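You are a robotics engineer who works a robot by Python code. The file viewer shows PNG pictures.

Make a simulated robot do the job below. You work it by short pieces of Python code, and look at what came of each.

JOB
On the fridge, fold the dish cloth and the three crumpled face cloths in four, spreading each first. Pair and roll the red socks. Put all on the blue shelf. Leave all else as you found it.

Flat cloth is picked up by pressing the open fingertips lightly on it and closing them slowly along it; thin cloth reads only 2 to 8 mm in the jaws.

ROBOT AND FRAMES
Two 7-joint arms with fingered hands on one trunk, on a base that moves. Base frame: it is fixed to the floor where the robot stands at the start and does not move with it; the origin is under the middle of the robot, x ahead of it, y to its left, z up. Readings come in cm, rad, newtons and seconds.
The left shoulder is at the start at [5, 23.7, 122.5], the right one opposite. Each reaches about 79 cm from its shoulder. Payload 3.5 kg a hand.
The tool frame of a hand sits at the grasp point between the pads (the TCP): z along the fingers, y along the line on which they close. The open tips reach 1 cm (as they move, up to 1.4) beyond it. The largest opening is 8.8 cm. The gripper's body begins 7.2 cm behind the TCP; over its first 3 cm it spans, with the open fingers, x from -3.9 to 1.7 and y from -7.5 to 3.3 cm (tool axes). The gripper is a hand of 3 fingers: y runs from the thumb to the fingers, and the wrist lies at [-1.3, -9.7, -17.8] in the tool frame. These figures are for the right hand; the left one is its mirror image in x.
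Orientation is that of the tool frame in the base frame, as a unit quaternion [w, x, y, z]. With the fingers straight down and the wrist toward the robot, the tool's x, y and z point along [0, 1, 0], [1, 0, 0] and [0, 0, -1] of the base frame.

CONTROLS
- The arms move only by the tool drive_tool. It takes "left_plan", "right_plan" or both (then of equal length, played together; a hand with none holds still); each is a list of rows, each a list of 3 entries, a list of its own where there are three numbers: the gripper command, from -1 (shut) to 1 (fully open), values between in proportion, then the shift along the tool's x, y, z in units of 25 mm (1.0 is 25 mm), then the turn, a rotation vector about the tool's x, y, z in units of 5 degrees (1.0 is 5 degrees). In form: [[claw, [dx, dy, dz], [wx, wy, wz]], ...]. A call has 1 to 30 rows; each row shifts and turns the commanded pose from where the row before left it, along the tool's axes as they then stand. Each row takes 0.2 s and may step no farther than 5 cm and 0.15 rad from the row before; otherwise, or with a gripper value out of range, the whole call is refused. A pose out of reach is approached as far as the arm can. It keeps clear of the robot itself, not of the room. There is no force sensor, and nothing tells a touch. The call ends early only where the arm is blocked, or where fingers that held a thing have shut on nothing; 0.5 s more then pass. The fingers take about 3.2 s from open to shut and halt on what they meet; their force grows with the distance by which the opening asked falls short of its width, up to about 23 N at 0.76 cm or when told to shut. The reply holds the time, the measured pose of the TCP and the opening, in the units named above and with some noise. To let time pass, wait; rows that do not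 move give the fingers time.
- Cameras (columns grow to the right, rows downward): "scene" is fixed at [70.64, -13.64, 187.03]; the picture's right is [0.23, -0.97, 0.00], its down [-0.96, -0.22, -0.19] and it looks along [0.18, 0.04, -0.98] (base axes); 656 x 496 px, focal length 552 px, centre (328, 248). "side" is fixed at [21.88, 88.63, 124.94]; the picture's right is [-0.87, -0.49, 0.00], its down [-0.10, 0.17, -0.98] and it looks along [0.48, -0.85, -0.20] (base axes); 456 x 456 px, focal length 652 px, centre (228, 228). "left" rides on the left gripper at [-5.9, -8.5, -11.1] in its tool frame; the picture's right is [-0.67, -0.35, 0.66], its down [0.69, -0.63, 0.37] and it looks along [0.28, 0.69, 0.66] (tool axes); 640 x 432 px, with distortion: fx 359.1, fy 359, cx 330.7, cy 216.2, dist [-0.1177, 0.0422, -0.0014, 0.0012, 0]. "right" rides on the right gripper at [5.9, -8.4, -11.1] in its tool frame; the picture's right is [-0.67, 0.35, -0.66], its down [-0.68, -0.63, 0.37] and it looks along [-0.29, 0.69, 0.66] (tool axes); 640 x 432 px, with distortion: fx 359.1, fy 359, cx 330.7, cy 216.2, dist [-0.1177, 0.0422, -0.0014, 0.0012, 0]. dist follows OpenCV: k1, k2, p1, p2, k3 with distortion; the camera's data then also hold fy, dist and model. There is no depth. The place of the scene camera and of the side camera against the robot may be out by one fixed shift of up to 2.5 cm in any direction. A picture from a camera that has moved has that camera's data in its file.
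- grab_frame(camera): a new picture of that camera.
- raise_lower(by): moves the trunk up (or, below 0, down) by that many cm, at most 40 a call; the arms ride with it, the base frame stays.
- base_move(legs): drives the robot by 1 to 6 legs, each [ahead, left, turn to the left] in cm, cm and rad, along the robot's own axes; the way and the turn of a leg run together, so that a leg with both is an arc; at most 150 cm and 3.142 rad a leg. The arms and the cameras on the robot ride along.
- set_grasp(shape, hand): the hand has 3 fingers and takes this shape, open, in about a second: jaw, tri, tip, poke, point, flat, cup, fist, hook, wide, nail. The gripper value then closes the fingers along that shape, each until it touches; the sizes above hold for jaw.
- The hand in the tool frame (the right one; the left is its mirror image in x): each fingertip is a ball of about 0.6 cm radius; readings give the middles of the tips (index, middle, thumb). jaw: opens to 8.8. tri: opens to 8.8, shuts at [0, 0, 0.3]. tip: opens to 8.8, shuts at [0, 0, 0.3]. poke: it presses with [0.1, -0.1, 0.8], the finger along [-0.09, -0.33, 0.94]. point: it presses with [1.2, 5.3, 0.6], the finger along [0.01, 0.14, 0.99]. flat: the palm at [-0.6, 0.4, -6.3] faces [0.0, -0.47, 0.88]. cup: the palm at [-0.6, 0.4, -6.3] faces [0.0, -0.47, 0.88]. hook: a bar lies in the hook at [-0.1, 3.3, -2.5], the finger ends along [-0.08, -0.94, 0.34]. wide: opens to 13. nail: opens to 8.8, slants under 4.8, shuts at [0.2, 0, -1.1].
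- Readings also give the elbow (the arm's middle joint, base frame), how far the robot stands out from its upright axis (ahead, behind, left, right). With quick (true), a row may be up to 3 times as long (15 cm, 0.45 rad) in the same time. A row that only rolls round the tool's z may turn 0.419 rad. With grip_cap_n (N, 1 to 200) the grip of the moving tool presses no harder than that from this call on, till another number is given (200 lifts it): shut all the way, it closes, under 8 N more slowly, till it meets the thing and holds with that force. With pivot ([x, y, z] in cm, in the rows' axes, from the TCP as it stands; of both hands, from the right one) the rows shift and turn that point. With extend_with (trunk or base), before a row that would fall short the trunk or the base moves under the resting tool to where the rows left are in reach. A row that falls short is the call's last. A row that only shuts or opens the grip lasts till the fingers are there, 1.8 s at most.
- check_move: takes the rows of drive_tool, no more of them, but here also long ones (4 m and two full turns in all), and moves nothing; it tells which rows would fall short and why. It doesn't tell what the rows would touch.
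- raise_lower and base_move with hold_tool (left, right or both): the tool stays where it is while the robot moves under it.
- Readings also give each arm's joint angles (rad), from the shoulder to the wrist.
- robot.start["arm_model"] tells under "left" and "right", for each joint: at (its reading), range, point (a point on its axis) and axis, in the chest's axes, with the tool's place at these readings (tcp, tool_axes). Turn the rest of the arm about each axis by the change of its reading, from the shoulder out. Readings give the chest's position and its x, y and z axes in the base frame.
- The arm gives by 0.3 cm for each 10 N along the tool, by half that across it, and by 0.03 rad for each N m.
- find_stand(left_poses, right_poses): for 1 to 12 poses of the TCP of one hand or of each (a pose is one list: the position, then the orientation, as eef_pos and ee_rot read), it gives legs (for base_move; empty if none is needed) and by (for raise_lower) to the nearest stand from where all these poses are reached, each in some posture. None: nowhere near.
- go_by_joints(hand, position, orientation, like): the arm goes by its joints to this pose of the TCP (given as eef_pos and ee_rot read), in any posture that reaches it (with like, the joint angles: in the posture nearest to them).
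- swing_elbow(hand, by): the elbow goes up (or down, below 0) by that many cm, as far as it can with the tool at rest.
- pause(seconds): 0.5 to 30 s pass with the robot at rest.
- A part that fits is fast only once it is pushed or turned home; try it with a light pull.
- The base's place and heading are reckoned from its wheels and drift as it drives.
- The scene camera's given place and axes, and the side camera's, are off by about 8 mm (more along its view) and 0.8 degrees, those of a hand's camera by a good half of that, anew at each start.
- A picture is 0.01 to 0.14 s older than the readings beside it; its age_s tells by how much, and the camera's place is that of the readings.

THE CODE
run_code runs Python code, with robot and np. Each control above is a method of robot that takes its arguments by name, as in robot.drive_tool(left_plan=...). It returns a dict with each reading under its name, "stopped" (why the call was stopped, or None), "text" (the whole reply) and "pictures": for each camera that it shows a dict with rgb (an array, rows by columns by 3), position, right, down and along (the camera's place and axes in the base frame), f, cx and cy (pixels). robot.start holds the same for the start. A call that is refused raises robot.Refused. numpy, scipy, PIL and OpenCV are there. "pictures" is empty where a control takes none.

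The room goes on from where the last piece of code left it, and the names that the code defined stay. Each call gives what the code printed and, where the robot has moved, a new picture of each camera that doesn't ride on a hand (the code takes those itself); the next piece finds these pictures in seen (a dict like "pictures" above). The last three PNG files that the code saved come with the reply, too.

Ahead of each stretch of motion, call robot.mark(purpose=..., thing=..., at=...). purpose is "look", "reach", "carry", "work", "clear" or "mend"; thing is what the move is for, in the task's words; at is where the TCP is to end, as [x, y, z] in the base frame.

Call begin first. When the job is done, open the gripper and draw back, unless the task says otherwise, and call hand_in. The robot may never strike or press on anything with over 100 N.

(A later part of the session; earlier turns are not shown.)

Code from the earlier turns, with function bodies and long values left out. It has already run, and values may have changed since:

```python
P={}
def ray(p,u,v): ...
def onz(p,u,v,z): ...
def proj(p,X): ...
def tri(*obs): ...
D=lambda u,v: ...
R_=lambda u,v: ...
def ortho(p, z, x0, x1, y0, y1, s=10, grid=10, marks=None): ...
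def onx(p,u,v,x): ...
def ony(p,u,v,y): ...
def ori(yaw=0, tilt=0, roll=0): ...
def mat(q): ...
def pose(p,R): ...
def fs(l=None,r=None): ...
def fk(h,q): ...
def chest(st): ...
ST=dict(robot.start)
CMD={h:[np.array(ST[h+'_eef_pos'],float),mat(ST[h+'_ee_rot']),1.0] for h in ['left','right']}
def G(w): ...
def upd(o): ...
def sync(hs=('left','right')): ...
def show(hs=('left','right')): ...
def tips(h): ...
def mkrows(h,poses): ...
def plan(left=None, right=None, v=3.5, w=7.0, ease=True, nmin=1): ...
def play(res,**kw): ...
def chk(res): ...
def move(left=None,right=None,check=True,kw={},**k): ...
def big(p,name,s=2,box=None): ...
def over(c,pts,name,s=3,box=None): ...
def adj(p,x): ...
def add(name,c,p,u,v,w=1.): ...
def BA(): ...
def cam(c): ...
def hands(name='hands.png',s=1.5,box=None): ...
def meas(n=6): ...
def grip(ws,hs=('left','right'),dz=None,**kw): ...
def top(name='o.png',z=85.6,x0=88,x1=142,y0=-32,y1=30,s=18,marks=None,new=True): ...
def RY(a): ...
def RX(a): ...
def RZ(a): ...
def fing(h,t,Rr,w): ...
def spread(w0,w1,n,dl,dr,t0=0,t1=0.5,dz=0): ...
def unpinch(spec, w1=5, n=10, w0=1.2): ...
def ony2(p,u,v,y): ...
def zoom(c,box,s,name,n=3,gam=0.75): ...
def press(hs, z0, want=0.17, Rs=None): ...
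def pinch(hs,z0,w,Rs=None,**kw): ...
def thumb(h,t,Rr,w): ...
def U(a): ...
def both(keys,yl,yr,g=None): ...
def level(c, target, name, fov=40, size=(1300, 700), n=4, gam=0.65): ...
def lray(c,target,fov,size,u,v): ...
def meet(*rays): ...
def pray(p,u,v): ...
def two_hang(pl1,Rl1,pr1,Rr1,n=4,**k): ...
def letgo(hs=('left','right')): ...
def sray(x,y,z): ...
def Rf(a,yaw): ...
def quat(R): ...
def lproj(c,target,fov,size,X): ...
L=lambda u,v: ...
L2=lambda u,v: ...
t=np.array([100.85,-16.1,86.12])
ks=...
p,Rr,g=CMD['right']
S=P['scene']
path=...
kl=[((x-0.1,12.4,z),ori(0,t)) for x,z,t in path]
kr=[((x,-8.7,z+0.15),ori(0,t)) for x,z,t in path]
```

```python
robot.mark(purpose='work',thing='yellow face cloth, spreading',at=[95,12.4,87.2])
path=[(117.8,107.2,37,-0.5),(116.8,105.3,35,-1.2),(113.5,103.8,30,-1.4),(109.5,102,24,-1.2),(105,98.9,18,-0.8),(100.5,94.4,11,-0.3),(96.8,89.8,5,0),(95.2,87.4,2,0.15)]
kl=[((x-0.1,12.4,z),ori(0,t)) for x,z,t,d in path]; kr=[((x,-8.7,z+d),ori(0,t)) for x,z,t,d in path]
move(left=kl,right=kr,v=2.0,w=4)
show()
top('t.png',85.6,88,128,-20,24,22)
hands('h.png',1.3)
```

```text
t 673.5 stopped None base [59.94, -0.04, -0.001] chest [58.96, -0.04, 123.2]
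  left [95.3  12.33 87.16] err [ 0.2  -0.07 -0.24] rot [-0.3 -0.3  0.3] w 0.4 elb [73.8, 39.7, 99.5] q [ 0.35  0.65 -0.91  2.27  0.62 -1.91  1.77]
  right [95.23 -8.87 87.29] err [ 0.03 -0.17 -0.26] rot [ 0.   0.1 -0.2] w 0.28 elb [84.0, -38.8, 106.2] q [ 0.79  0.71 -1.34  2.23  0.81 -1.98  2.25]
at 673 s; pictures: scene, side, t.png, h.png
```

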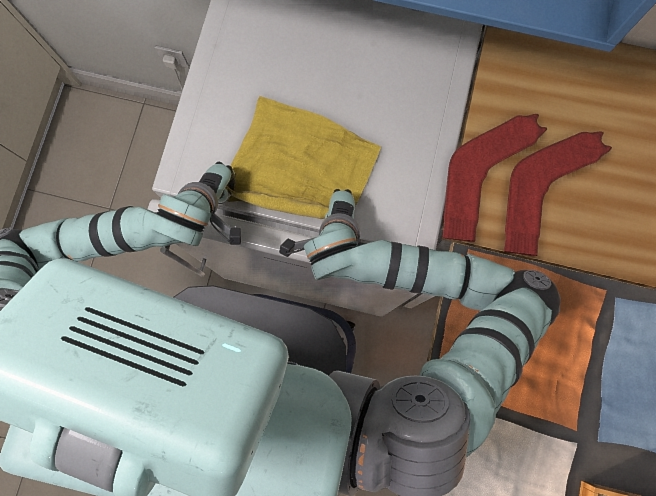

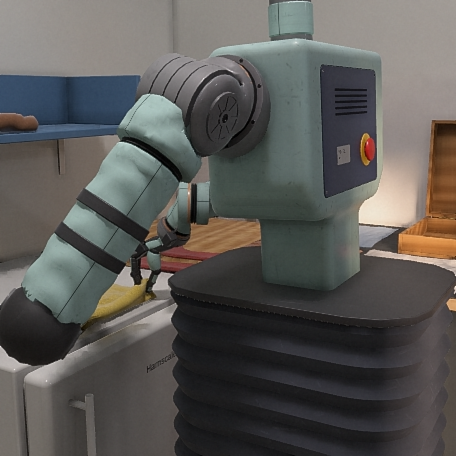

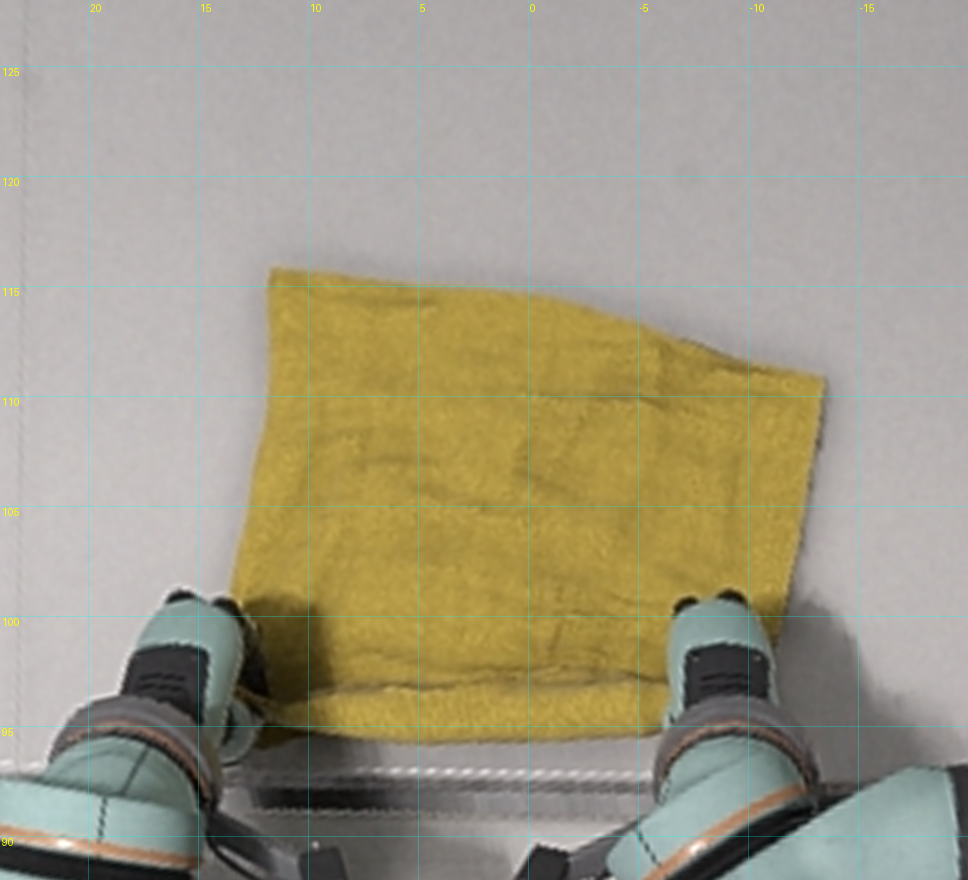

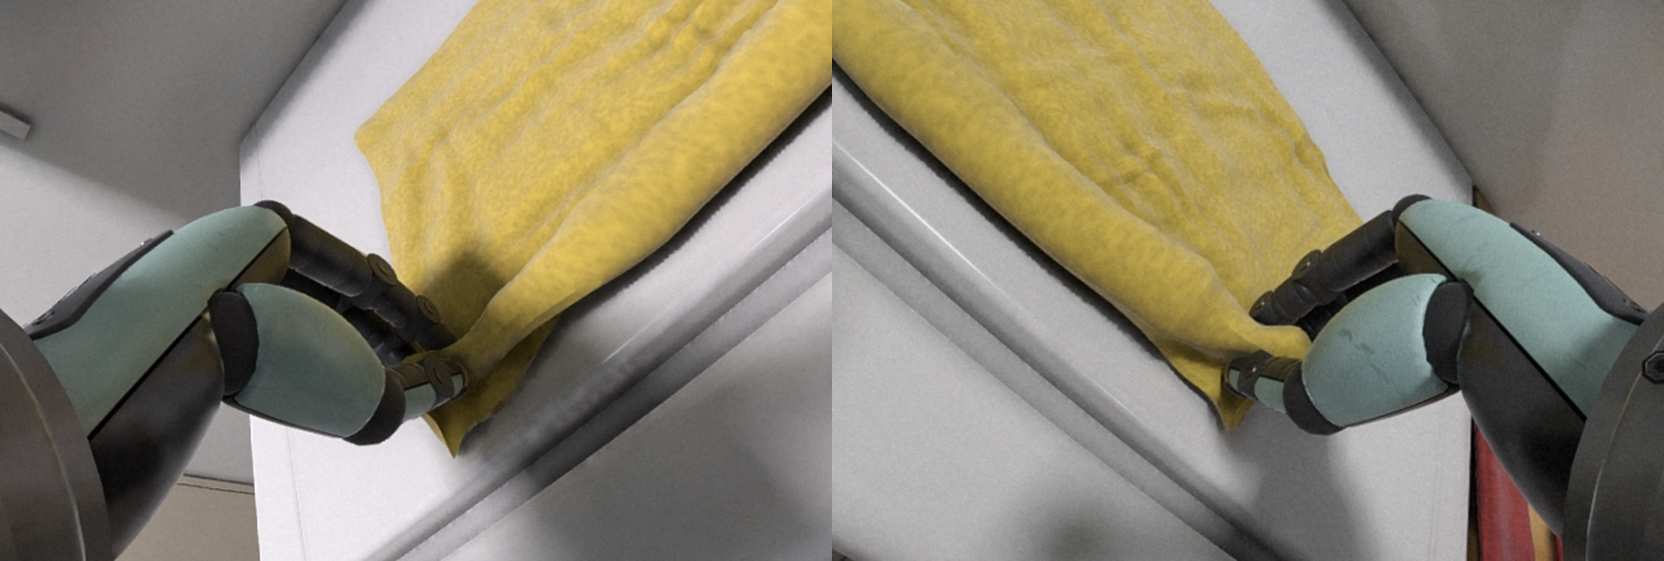

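```python
robot.mark(purpose='clear',thing='yellow face cloth',at=[97,12.4,90])
R0_=ori(0,1.5)
ws=[0.2,0.2,1.3,1.8,2.3,2.8,3.3,3.8,4.3,4.8,4.8]
res={}
for h,y,x in (('left',12.5,94.4),('right',-8.8,94.55)):
    res[h]=[thumb(h,(x,y,z),R0_,w) for w,z in zip(ws,[86.7,86.25]+[86.2]*9)]
    res[h][0]=(res[h][0][0],R0_,-1); res[h][1]=(res[h][1][0],R0_,-1)
play(res); show()
hands('h.png',1.3)
top('t.png',85.6,88,128,-20,24,22)
```

```text
t 676.8 stopped None base [59.94, -0.04, -0.001] chest [58.93, -0.05, 123.27]
  left [97.62 12.38 86.28] err [ 0.2  -0.12 -0.15] rot [-0.4 -0.4  0.3] w 1.92 elb [75.0, 39.4, 99.9] q [ 0.39  0.65 -0.89  2.18  0.62 -1.82  1.72]
  right [97.6  -9.   86.24] err [ 0.03 -0.2  -0.19] rot [-0.2  0.  -0.2] w 1.92 elb [84.8, -38.6, 107.1] q [ 0.83  0.71 -1.34  2.14  0.79 -1.86  2.18]
at 677 s; pictures: scene, side, h.png, t.png
```

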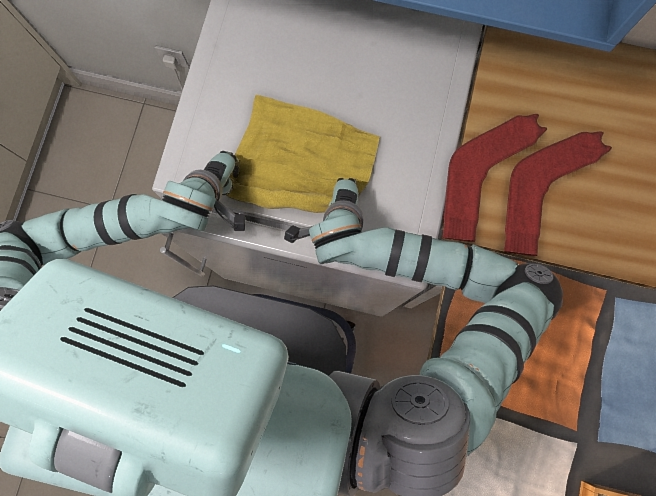

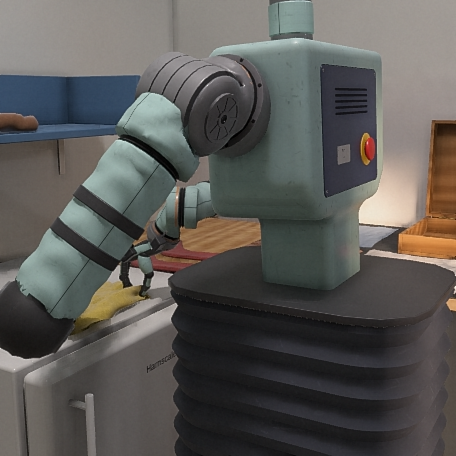

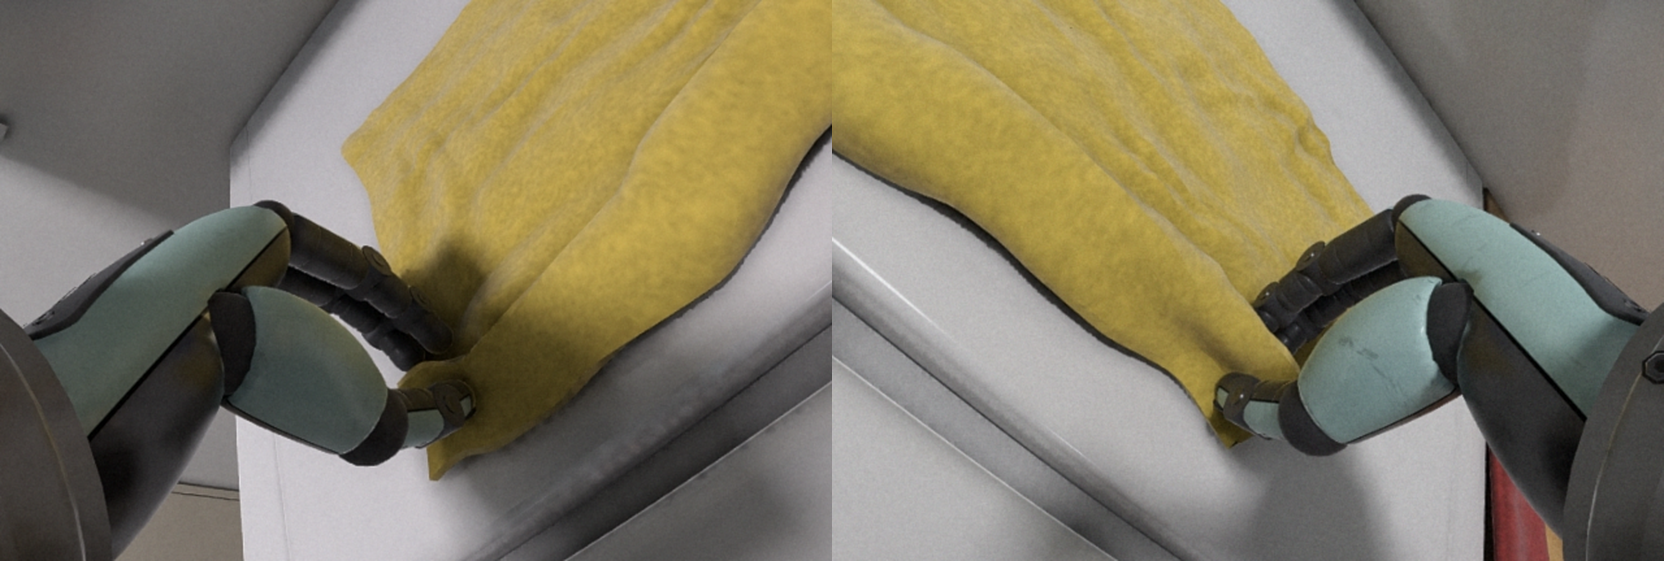

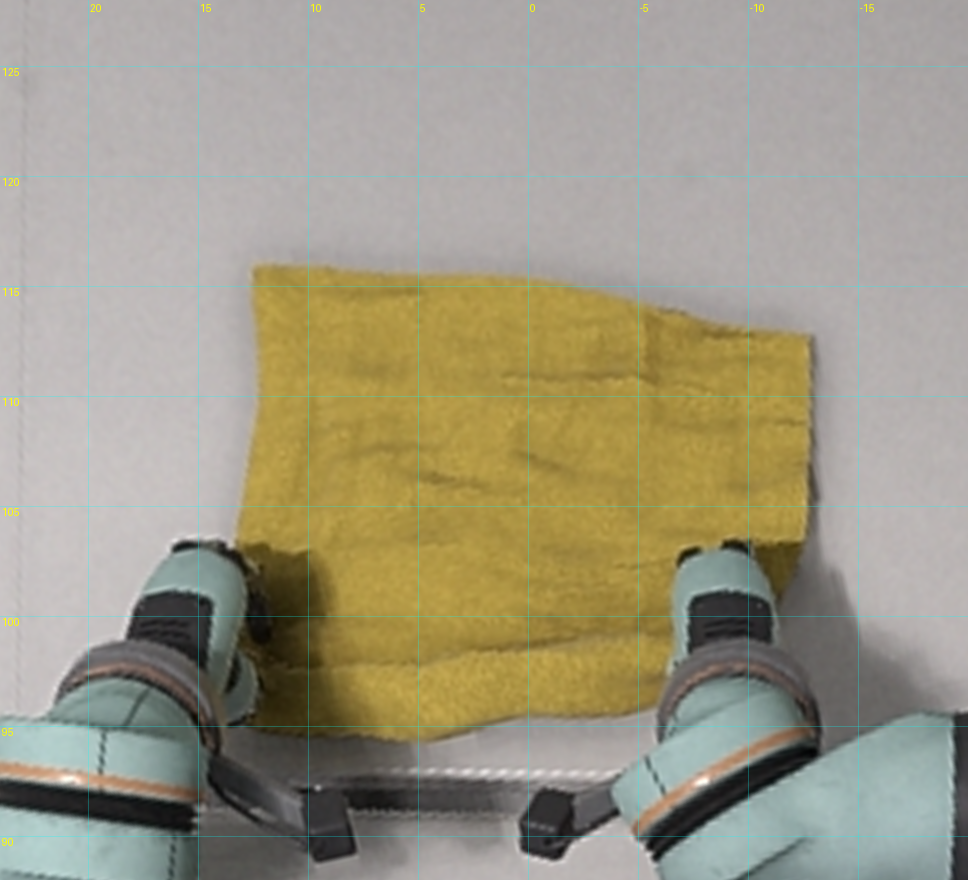

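```python
res={}
for h in ('left','right'):
    p,Rr,g=CMD[h]
    res[h]=[(p+np.array([0,0,dz]),Rr,g) for dz in (0.2,0.3,0.3,0.3,0.3,0.3)]
play(res); show(); print(tips('left'),tips('right'))
hands('h.png',1.3)
top('t.png',85.6,88,128,-20,24,22)
```

```text
t 678.2 stopped None base [59.93, -0.04, -0.001] chest [58.96, -0.05, 123.26]
  left [97.6  12.34 86.51] err [ 0.18 -0.16 -0.22] rot [-0.5 -0.3  0.3] w 1.72 elb [75.0, 39.4, 99.9] q [ 0.39  0.65 -0.89  2.19  0.63 -1.84  1.72]
  right [97.6  -8.93 86.5 ] err [ 0.03 -0.13 -0.23] rot [-0.2  0.  -0.2] w 1.86 elb [84.8, -38.6, 107.2] q [ 0.83  0.71 -1.34  2.14  0.81 -1.87  2.19]
[[98.95 11.9  86.27]
 [99.04 13.21 86.26]
 [96.08 12.32 86.25]] [[98.93 -8.41 86.22]
 [99.16 -9.9  86.29]
 [95.98 -8.92 86.21]]
at 678 s; pictures: scene, side, h.png, t.png
```

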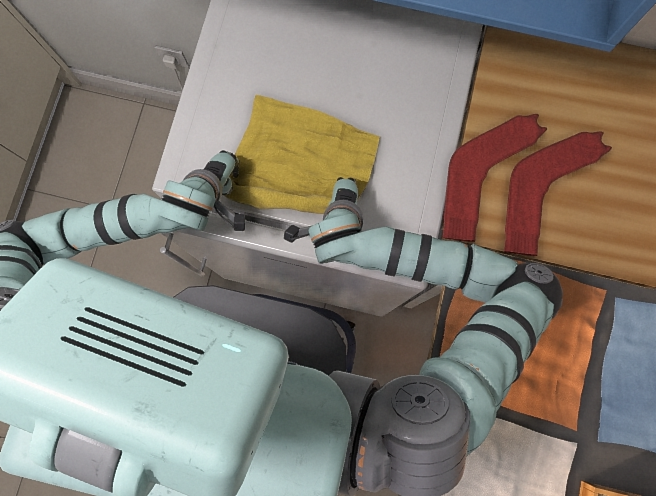

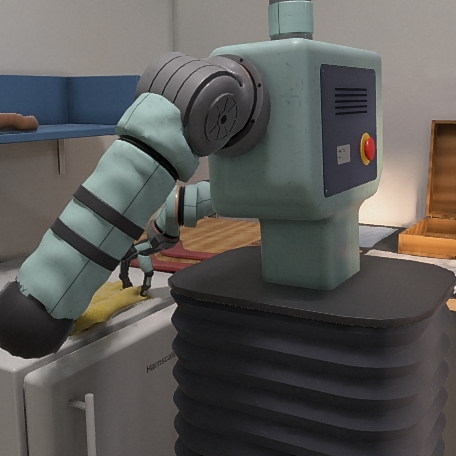

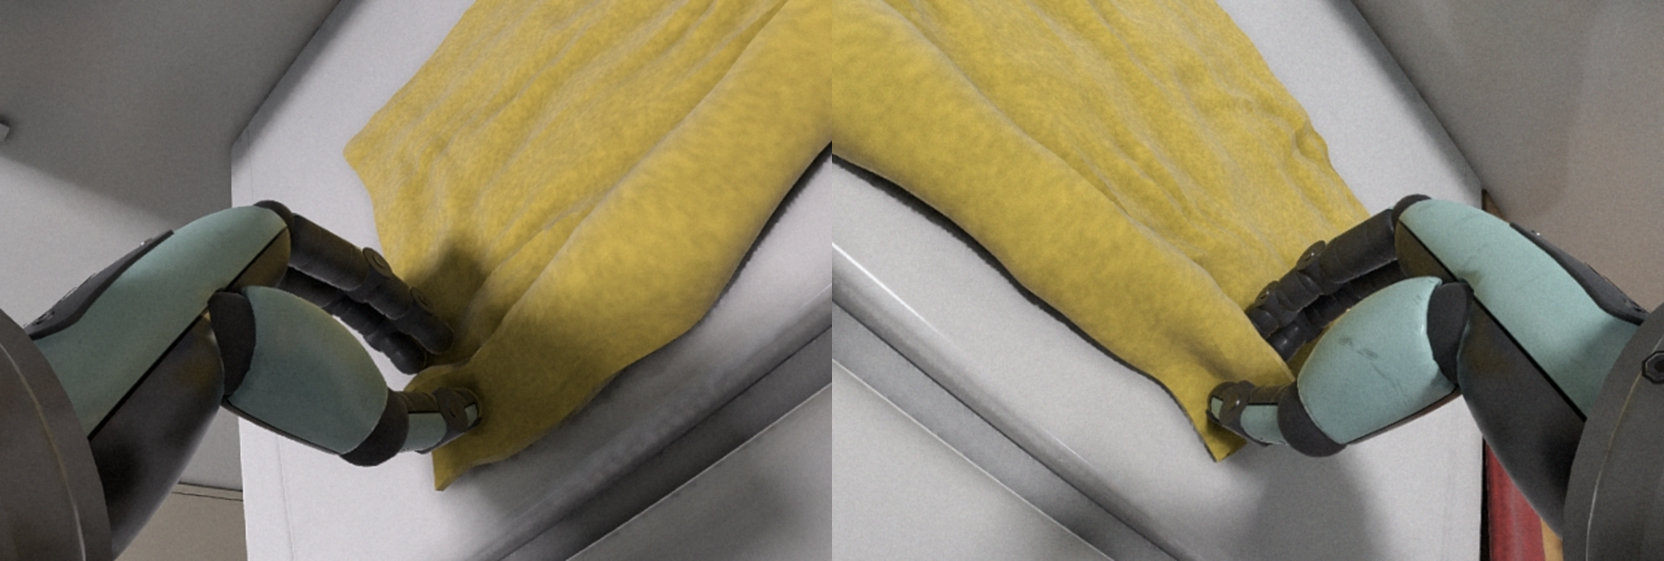

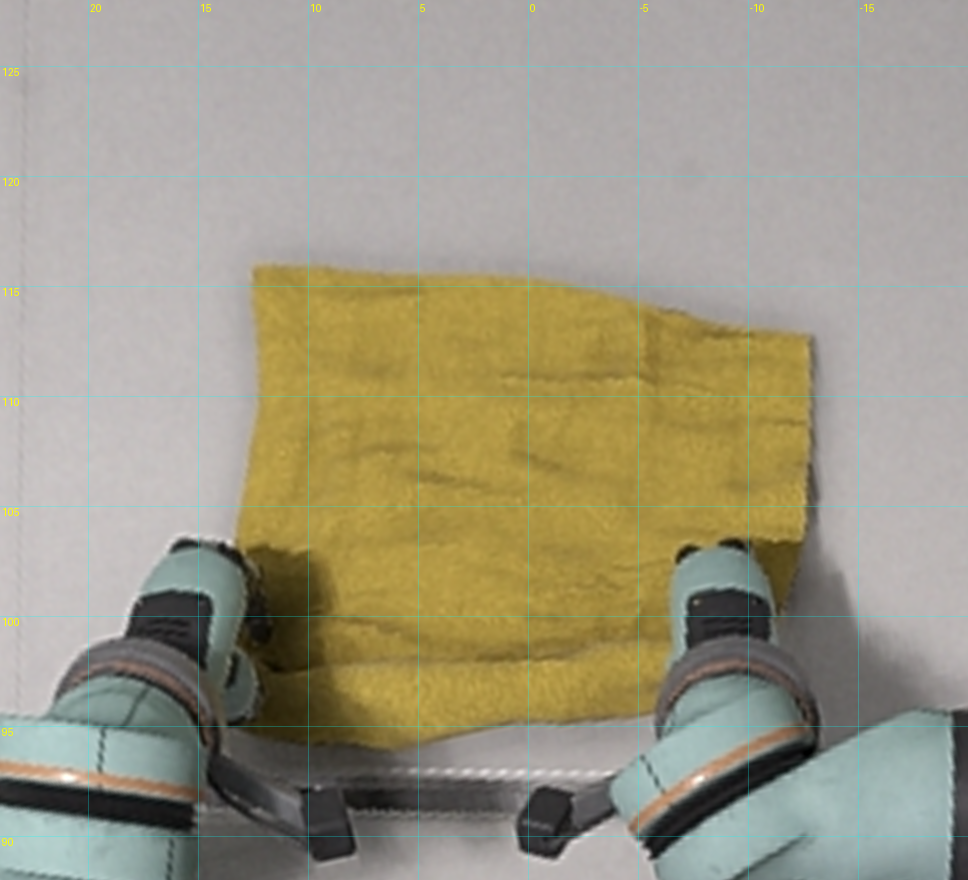

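```python
print(ST['text']); print(CMD['left'][2],CMD['right'][2])
```

```text
time: 678.2
left_eef_pos: [97.6, 12.34, 86.51]
left_ee_rot: [0.014, 0.705, 0.709, 0.008]
left_width: 1.72
left_shape: jaw
left_fingertips: [[-0.45, 1.34, 0.29], [0.86, 1.44, 0.29], [-0.01, -1.53, 0.21]]
left_joint angles: [0.391, 0.646, -0.888, 2.19, 0.632, -1.836, 1.723]
left_elbow: [75.0, 39.4, 99.9]
right_eef_pos: [97.6, -8.93, 86.5]
right_ee_rot: [0.01, 0.708, 0.706, 0.008]
right_width: 1.86
right_shape: jaw
right_fingertips: [[0.52, 1.32, 0.31], [-0.96, 1.56, 0.25], [0.01, -1.63, 0.25]]
right_joint angles: [0.829, 0.71, -1.337, 2.143, 0.805, -1.868, 2.187]
right_elbow: [84.8, -38.6, 107.2]
left joints allow a turn about the tool's z of: [5.585, -1.047]
right joints allow a turn about the tool's z of: [1.047, -4.014]
trunk travel left (down, up): [-30.8, 14.7]
robot x, y, heading: [59.93, -0.04, -0.001]
stands out: [42.0, 24.0, 47.0, 44.0]
chest position: [58.96, -0.05, 123.26]
chest axes: [[0.9982, -0.0024, -0.0604], [0.0024, 1.0, -0.0001], [0.0604, -0.0001, 0.9982]]
0.09090909090909083 0.09090909090909083
at 678 s; pictures: none, as the robot has not moved
```

```python
robot.mark(purpose='clear',thing='yellow face cloth',at=[104,15,92])
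move(left=[((97.2,12.8,88.5),ori(0,4),G(4.2)),((104,16,92.5),ori(0,2),G(4.4))],right=[((97.4,-9.1,88.5),ori(0,4),G(4.2)),((104,-16,92.5),ori(0,2),G(4.4))],v=1.8)
show()
top('t.png',85.6,88,128,-20,24,22)
level('right',(112,-10,86),'r.png',fov=70,size=(1200,800),n=4)
zoom('side',(0,240,160,340),8,'s.png',n=4)
```

```text
t 680.5 stopped None base [59.94, -0.04, -0.001] chest [59.02, -0.07, 123.24]
  left [104.18  15.88  92.33] err [ 0.18 -0.12 -0.17] rot [-0.2 -0.4  0.2] w 4.28 elb [78.8, 41.0, 103.3] q [ 0.53  0.72 -0.7   2.14  0.88 -1.83  1.61]
  right [104.04 -16.23  92.25] err [ 0.04 -0.23 -0.25] rot [-0.2 -0.2 -0.2] w 4.3 elb [84.3, -44.3, 113.9] q [ 0.92  0.98 -1.19  2.15  0.93 -1.61  1.93]
at 680 s; pictures: scene, side, t.png, r.png, s.png
```

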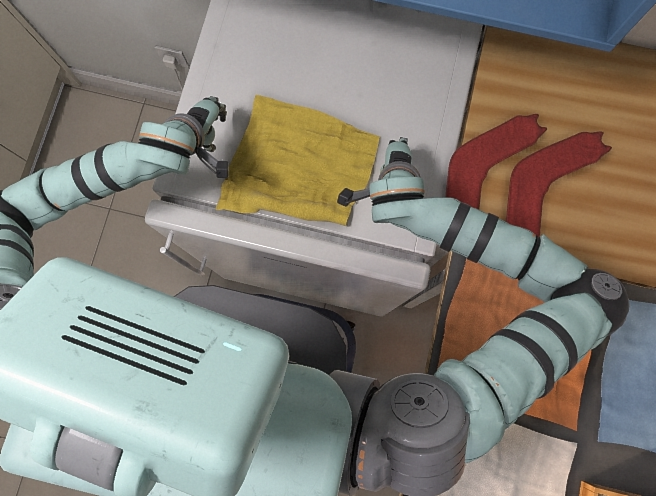

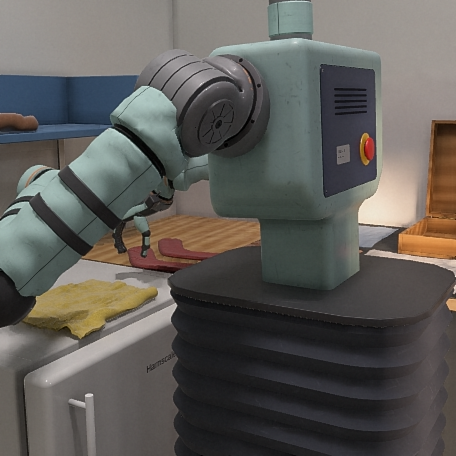

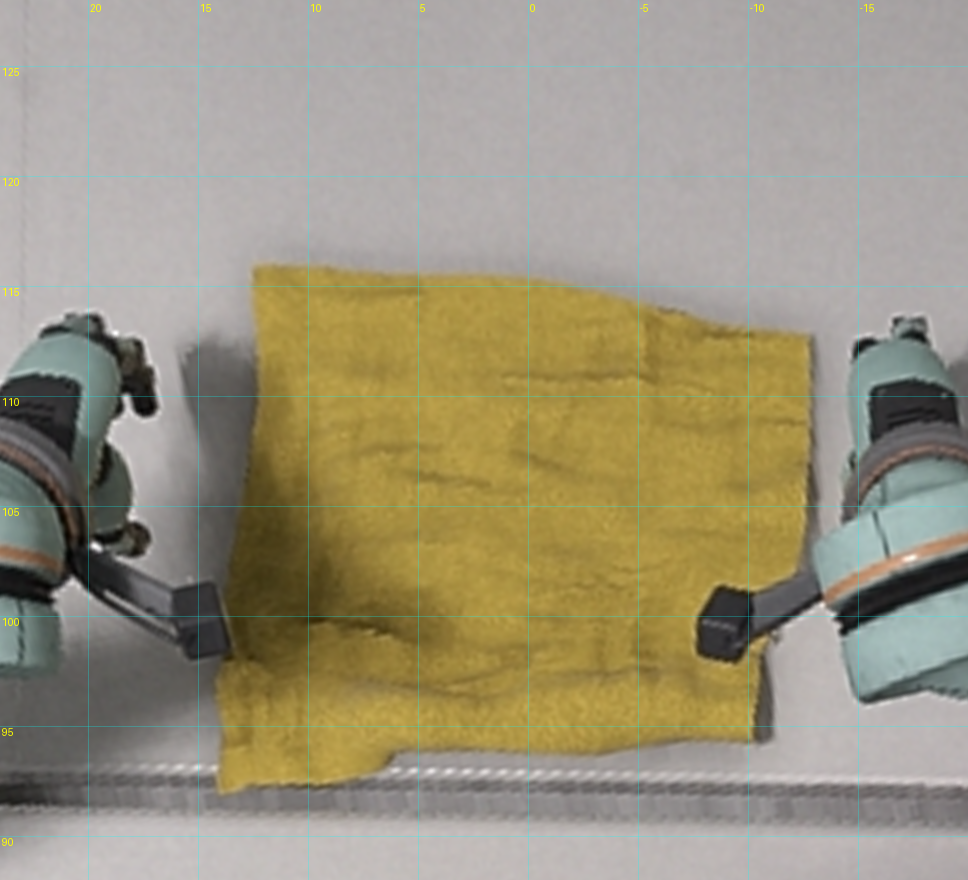

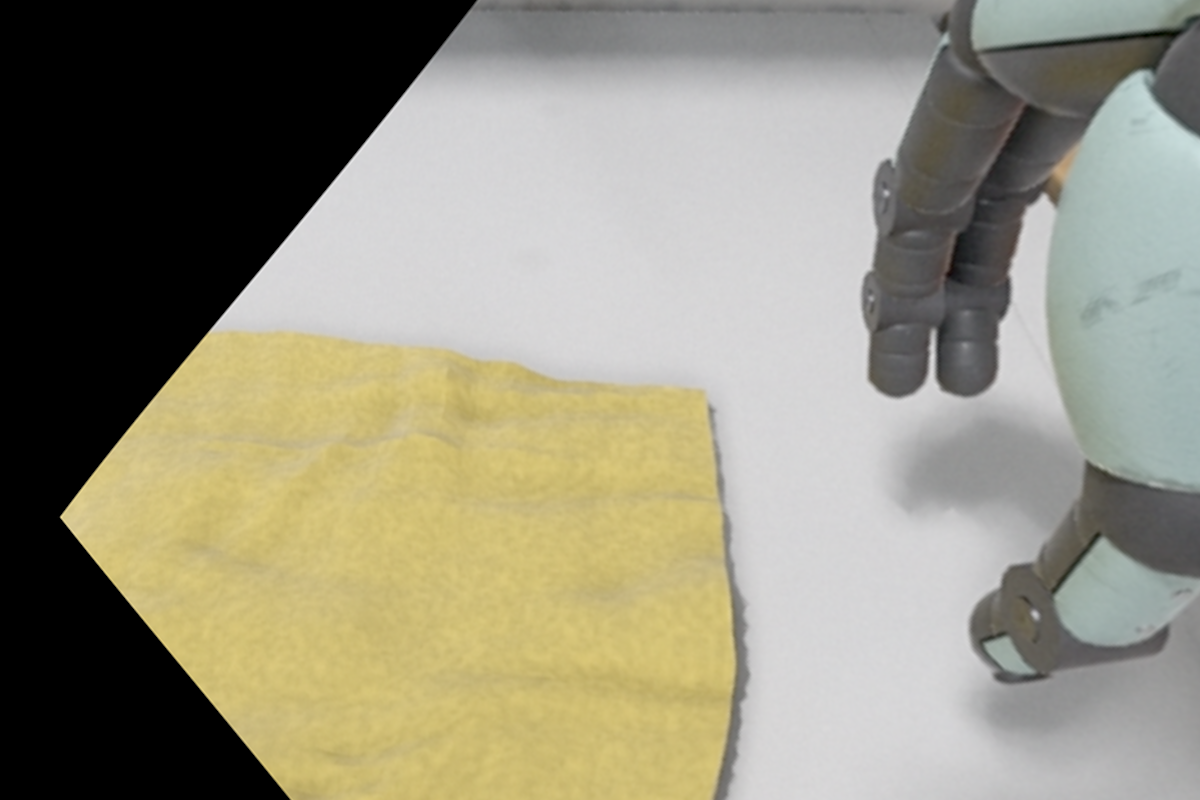

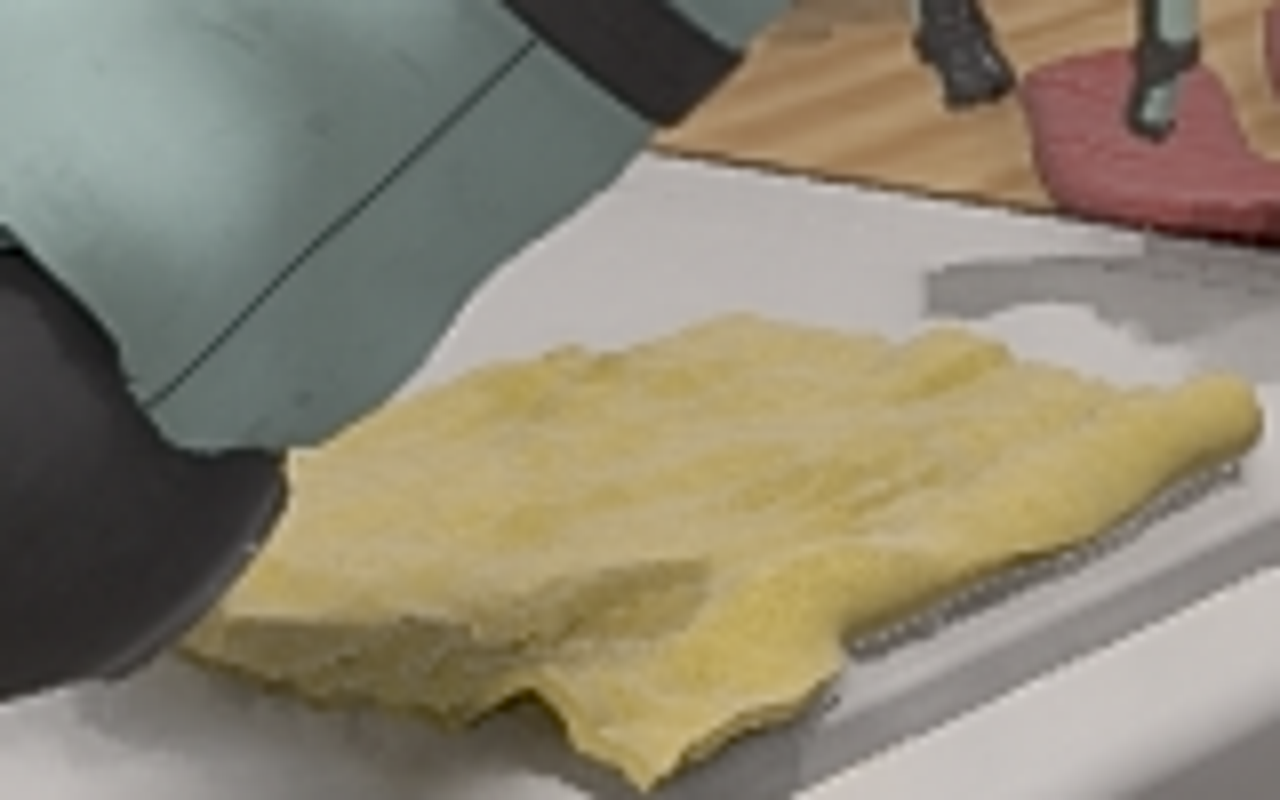

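```python
robot.mark(purpose='work',thing='yellow face cloth, spreading',at=[112.7,13.2,86.7])
Rs=ori(-7,-12); W=4.4
fl=np.array([106.0,10.7,86.1]); fr=np.array([103.5,-8.75,86.1])
el=np.array([-0.2,0.12,0]); er=np.array([-0.03,0.2,0])
move(left=[fing('left',fl+el+[0,0,2.3],Rs,W)],right=[fing('right',fr+er+[0,0,2.3],Rs,W)],v=2.2)
zc=fing('left',fl,Rs,W)[0][2]
dz=press(['left','right'],{'left':zc-0.2,'right':zc-0.25})
zl,zr=CMD['left'][0][2],CMD['right'][0][2]
Rs2=ori(0,-12)
a=fing('left',np.array([115.8,13.2,0])+el,Rs2,W); b=fing('right',np.array([115.8,-6.4,0])+er,Rs2,W)
a[0][2]=zl; b[0][2]=zr
move(left=[a],right=[b],v=1.5)
show()
top('t.png',85.6,88,132,-20,24,20)
zoom('side',(0,240,160,340),8,'s.png',n=3)
hands('h.png',1.3)
```

```text
press {'left': (86.89, np.float64(0.09)), 'right': (86.8, np.float64(0.05))}
  press {'left': (86.81, np.float64(0.21)), 'right': (86.7, np.float64(0.15))}
  tips left [[105.83, 9.94, 85.99], [106.02, 11.38, 86.01], [100.48, 11.16, 87.23]]
  tips right [[103.55, -8.11, 85.83], [103.4, -9.62, 85.84], [98.19, -7.93, 87.06]]
t 686.9 stopped None base [59.94, -0.04, -0.001] chest [58.9, -0.05, 123.22]
  left [113.08  12.88  86.83] err [ 0.17 -0.24  0.06] rot [-0.3 -0.8 -0.2] w 4.46 elb [85.8, 33.8, 104.9] q [ 0.79  0.51 -0.75  1.49  1.03 -1.64  1.33]
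  right [113.14  -6.38  86.69] err [ 0.06 -0.38 -0.13] rot [-0.3 -0.2 -0.4] w 4.42 elb [91.0, -30.8, 111.1] q [ 1.09  0.5  -1.19  1.38  1.17 -1.48  1.58]
at 687 s; pictures: scene, side, t.png, s.png, h.png
```

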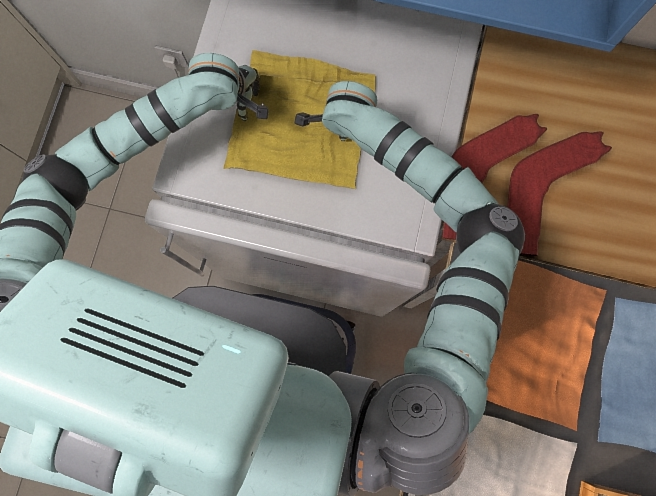

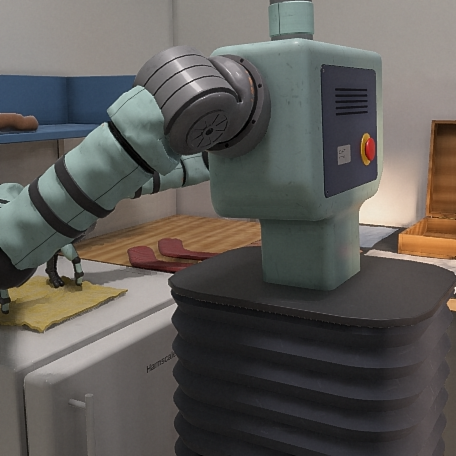

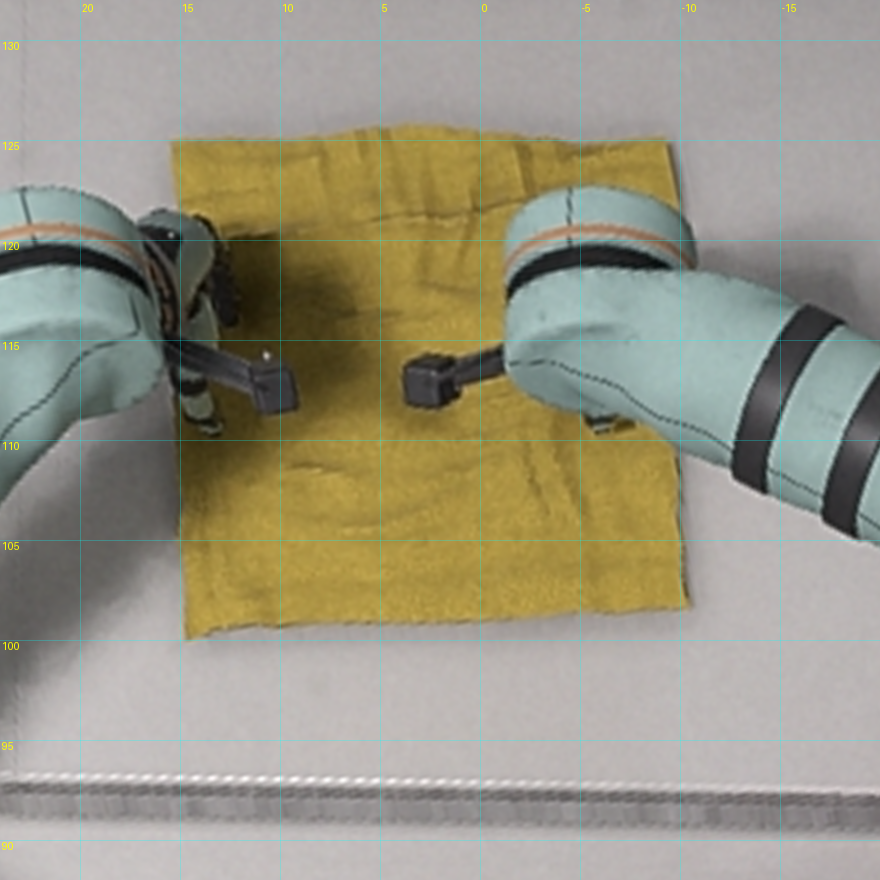

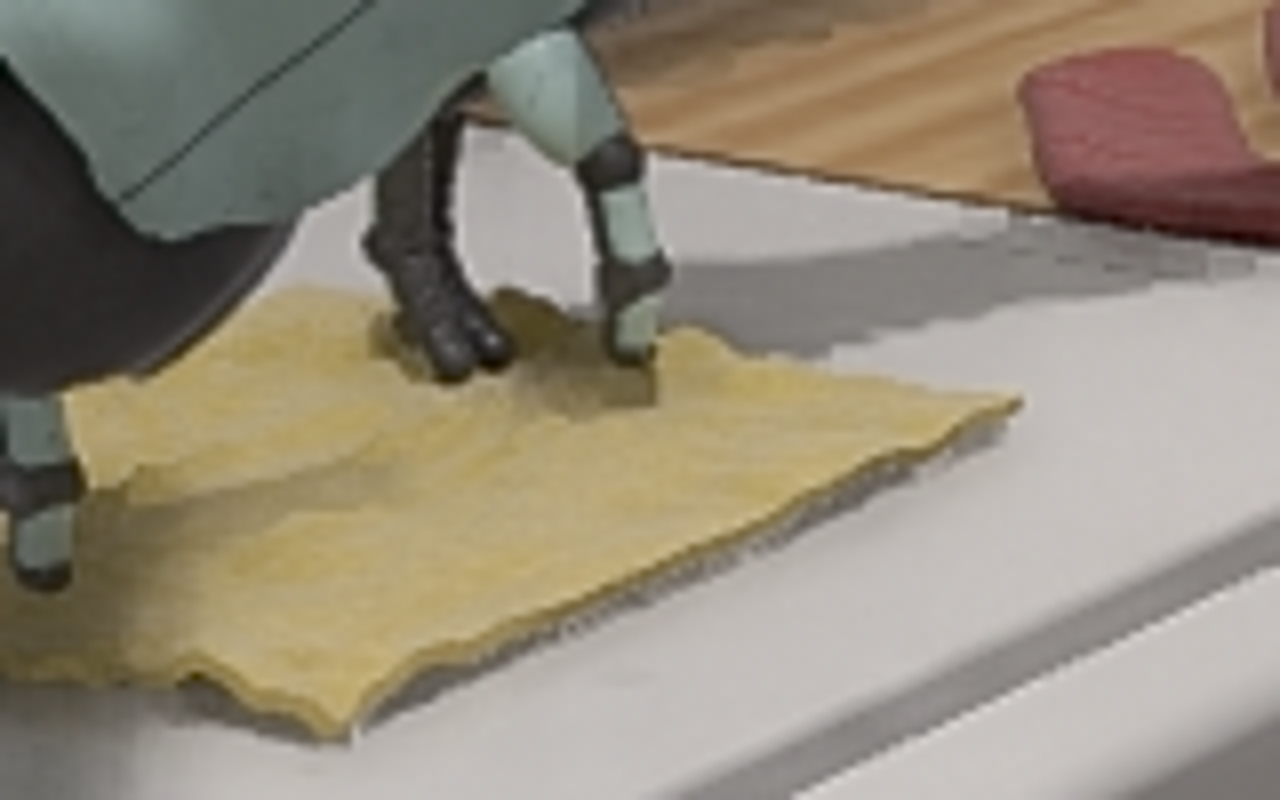

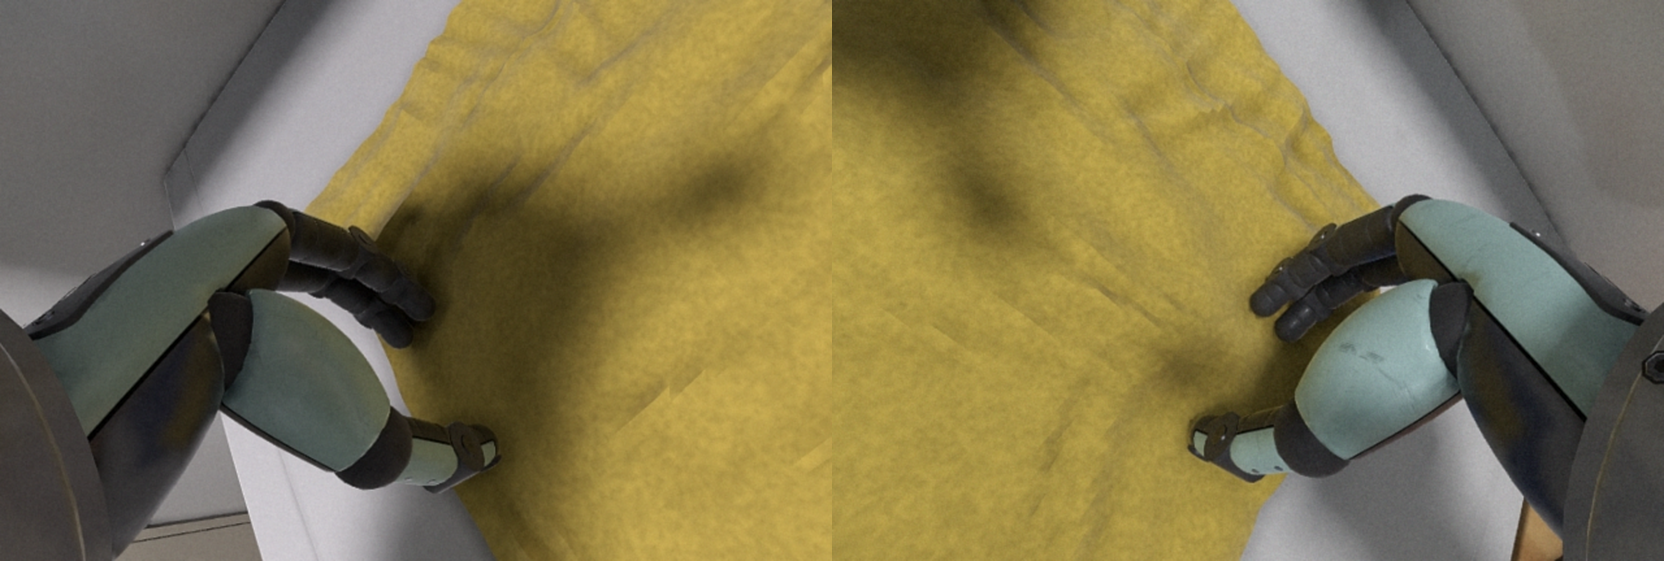

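```python
robot.mark(purpose='work',thing='yellow face cloth, first fold',at=[113,13.1,86.2])
R0_=ori(0,1.5)
move(left=[fing('left',(115.6,13.3,86.02),R0_,W)],right=[fing('right',(115.85,-6.3,85.98),R0_,W)],v=0.8,w=3,check=False)
show(); print(tips('left'),tips('right'))
grip([4.0,3.6,3.2,2.8,2.4,2.0]); print(tips('left'),tips('right'))
hands('h.png',2.4,box=(180,170,480,410))
top('t.png',85.6,88,132,-20,24,20)
```

```text
t 688.6 stopped None base [59.94, -0.04, -0.001] chest [58.9, -0.01, 123.22]
  left [112.94  12.92  86.36] err [ 0.17 -0.18  0.09] rot [-0.4 -0.4  0.2] w 4.48 elb [83.1, 35.4, 103.0] q [ 0.68  0.55 -0.79  1.65  0.71 -1.49  1.4 ]
  right [113.09  -6.41  86.19] err [ 0.07 -0.31 -0.04] rot [ 0.   0.  -0.3] w 4.42 elb [89.5, -32.5, 109.4] q [ 1.01  0.54 -1.23  1.54  0.83 -1.44  1.76]
[[115.7   12.43  86.13]
 [115.88  13.8   86.18]
 [110.04  12.96  86.12]] [[115.94  -5.86  85.91]
 [116.02  -7.35  85.81]
 [110.21  -6.45  85.95]]
[[114.49  12.36  86.08]
 [114.62  13.82  86.09]
 [111.43  12.92  86.05]] [[114.39  -5.96  85.86]
 [114.54  -7.4   85.85]
 [112.11  -6.35  85.96]]
at 692 s; pictures: scene, side, h.png, t.png
```

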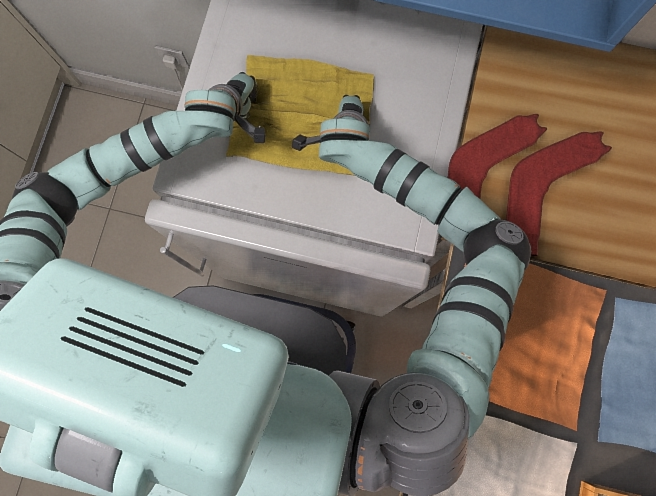

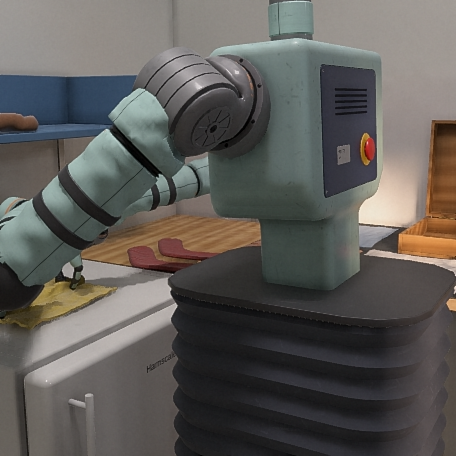

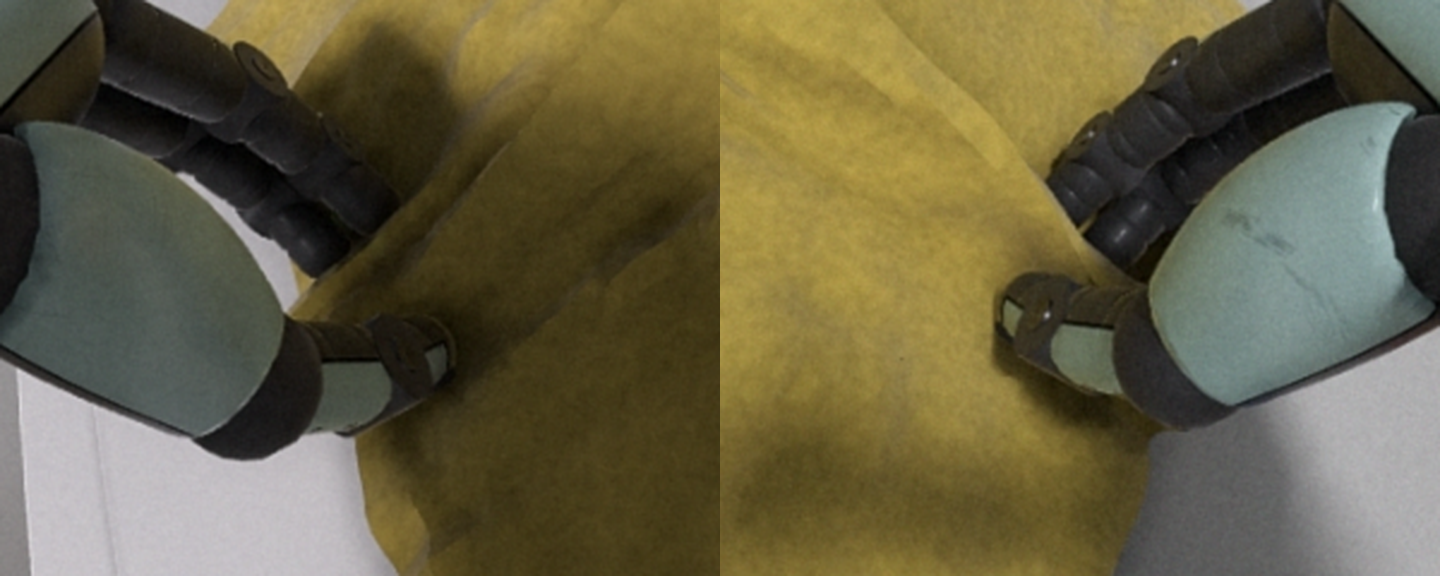

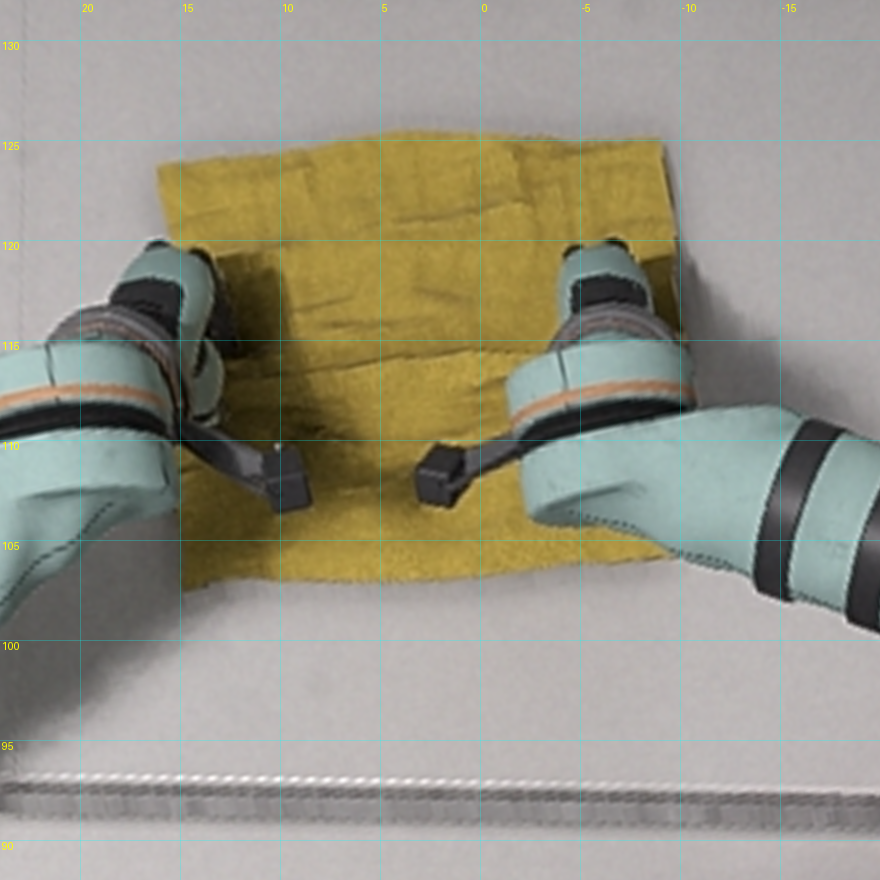

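```python
grip([1.6,1.25,0,0]); print(ST['left_width'],ST['right_width'],ST['left_fingertips'],ST['right_fingertips'])
robot.mark(purpose='work',thing='yellow face cloth, first fold',at=[101.5,13.2,87])
move(**both([(113.5,0,90,6),(117.3,0,100.2,25)],13.2,-6.3),v=1.8,w=4)
show()
zoom('side',(0,190,150,330),7,'s.png',n=3)
hands('h.png',1.3)
```

```text
0.88 0.9 [[-0.33, 0.79, 0.32], [0.92, 0.86, 0.19], [0.2, -0.75, 0.07]] [[0.73, 0.89, 0.17], [-0.82, 0.95, 0.16], [-0.03, -0.37, -0.01]]
t 695.9 stopped None base [59.94, -0.04, -0.001] chest [59.12, -0.04, 123.17]
  left [117.41  13.11 100.15] err [ 0.11 -0.09 -0.05] rot [-0.  -0.1  0.1] w 0.36 elb [84.5, 37.0, 105.4] q [ 0.74  0.62 -0.71  1.88  0.48 -1.52  1.48]
  right [117.46  -6.6   99.82] err [ 0.16 -0.3  -0.28] rot [ 0.1  0.2 -0.2] w 0.44 elb [90.6, -34.6, 113.2] q [ 1.11  0.64 -1.17  1.78  0.61 -1.59  1.92]
at 696 s; pictures: scene, side, s.png, h.png
```

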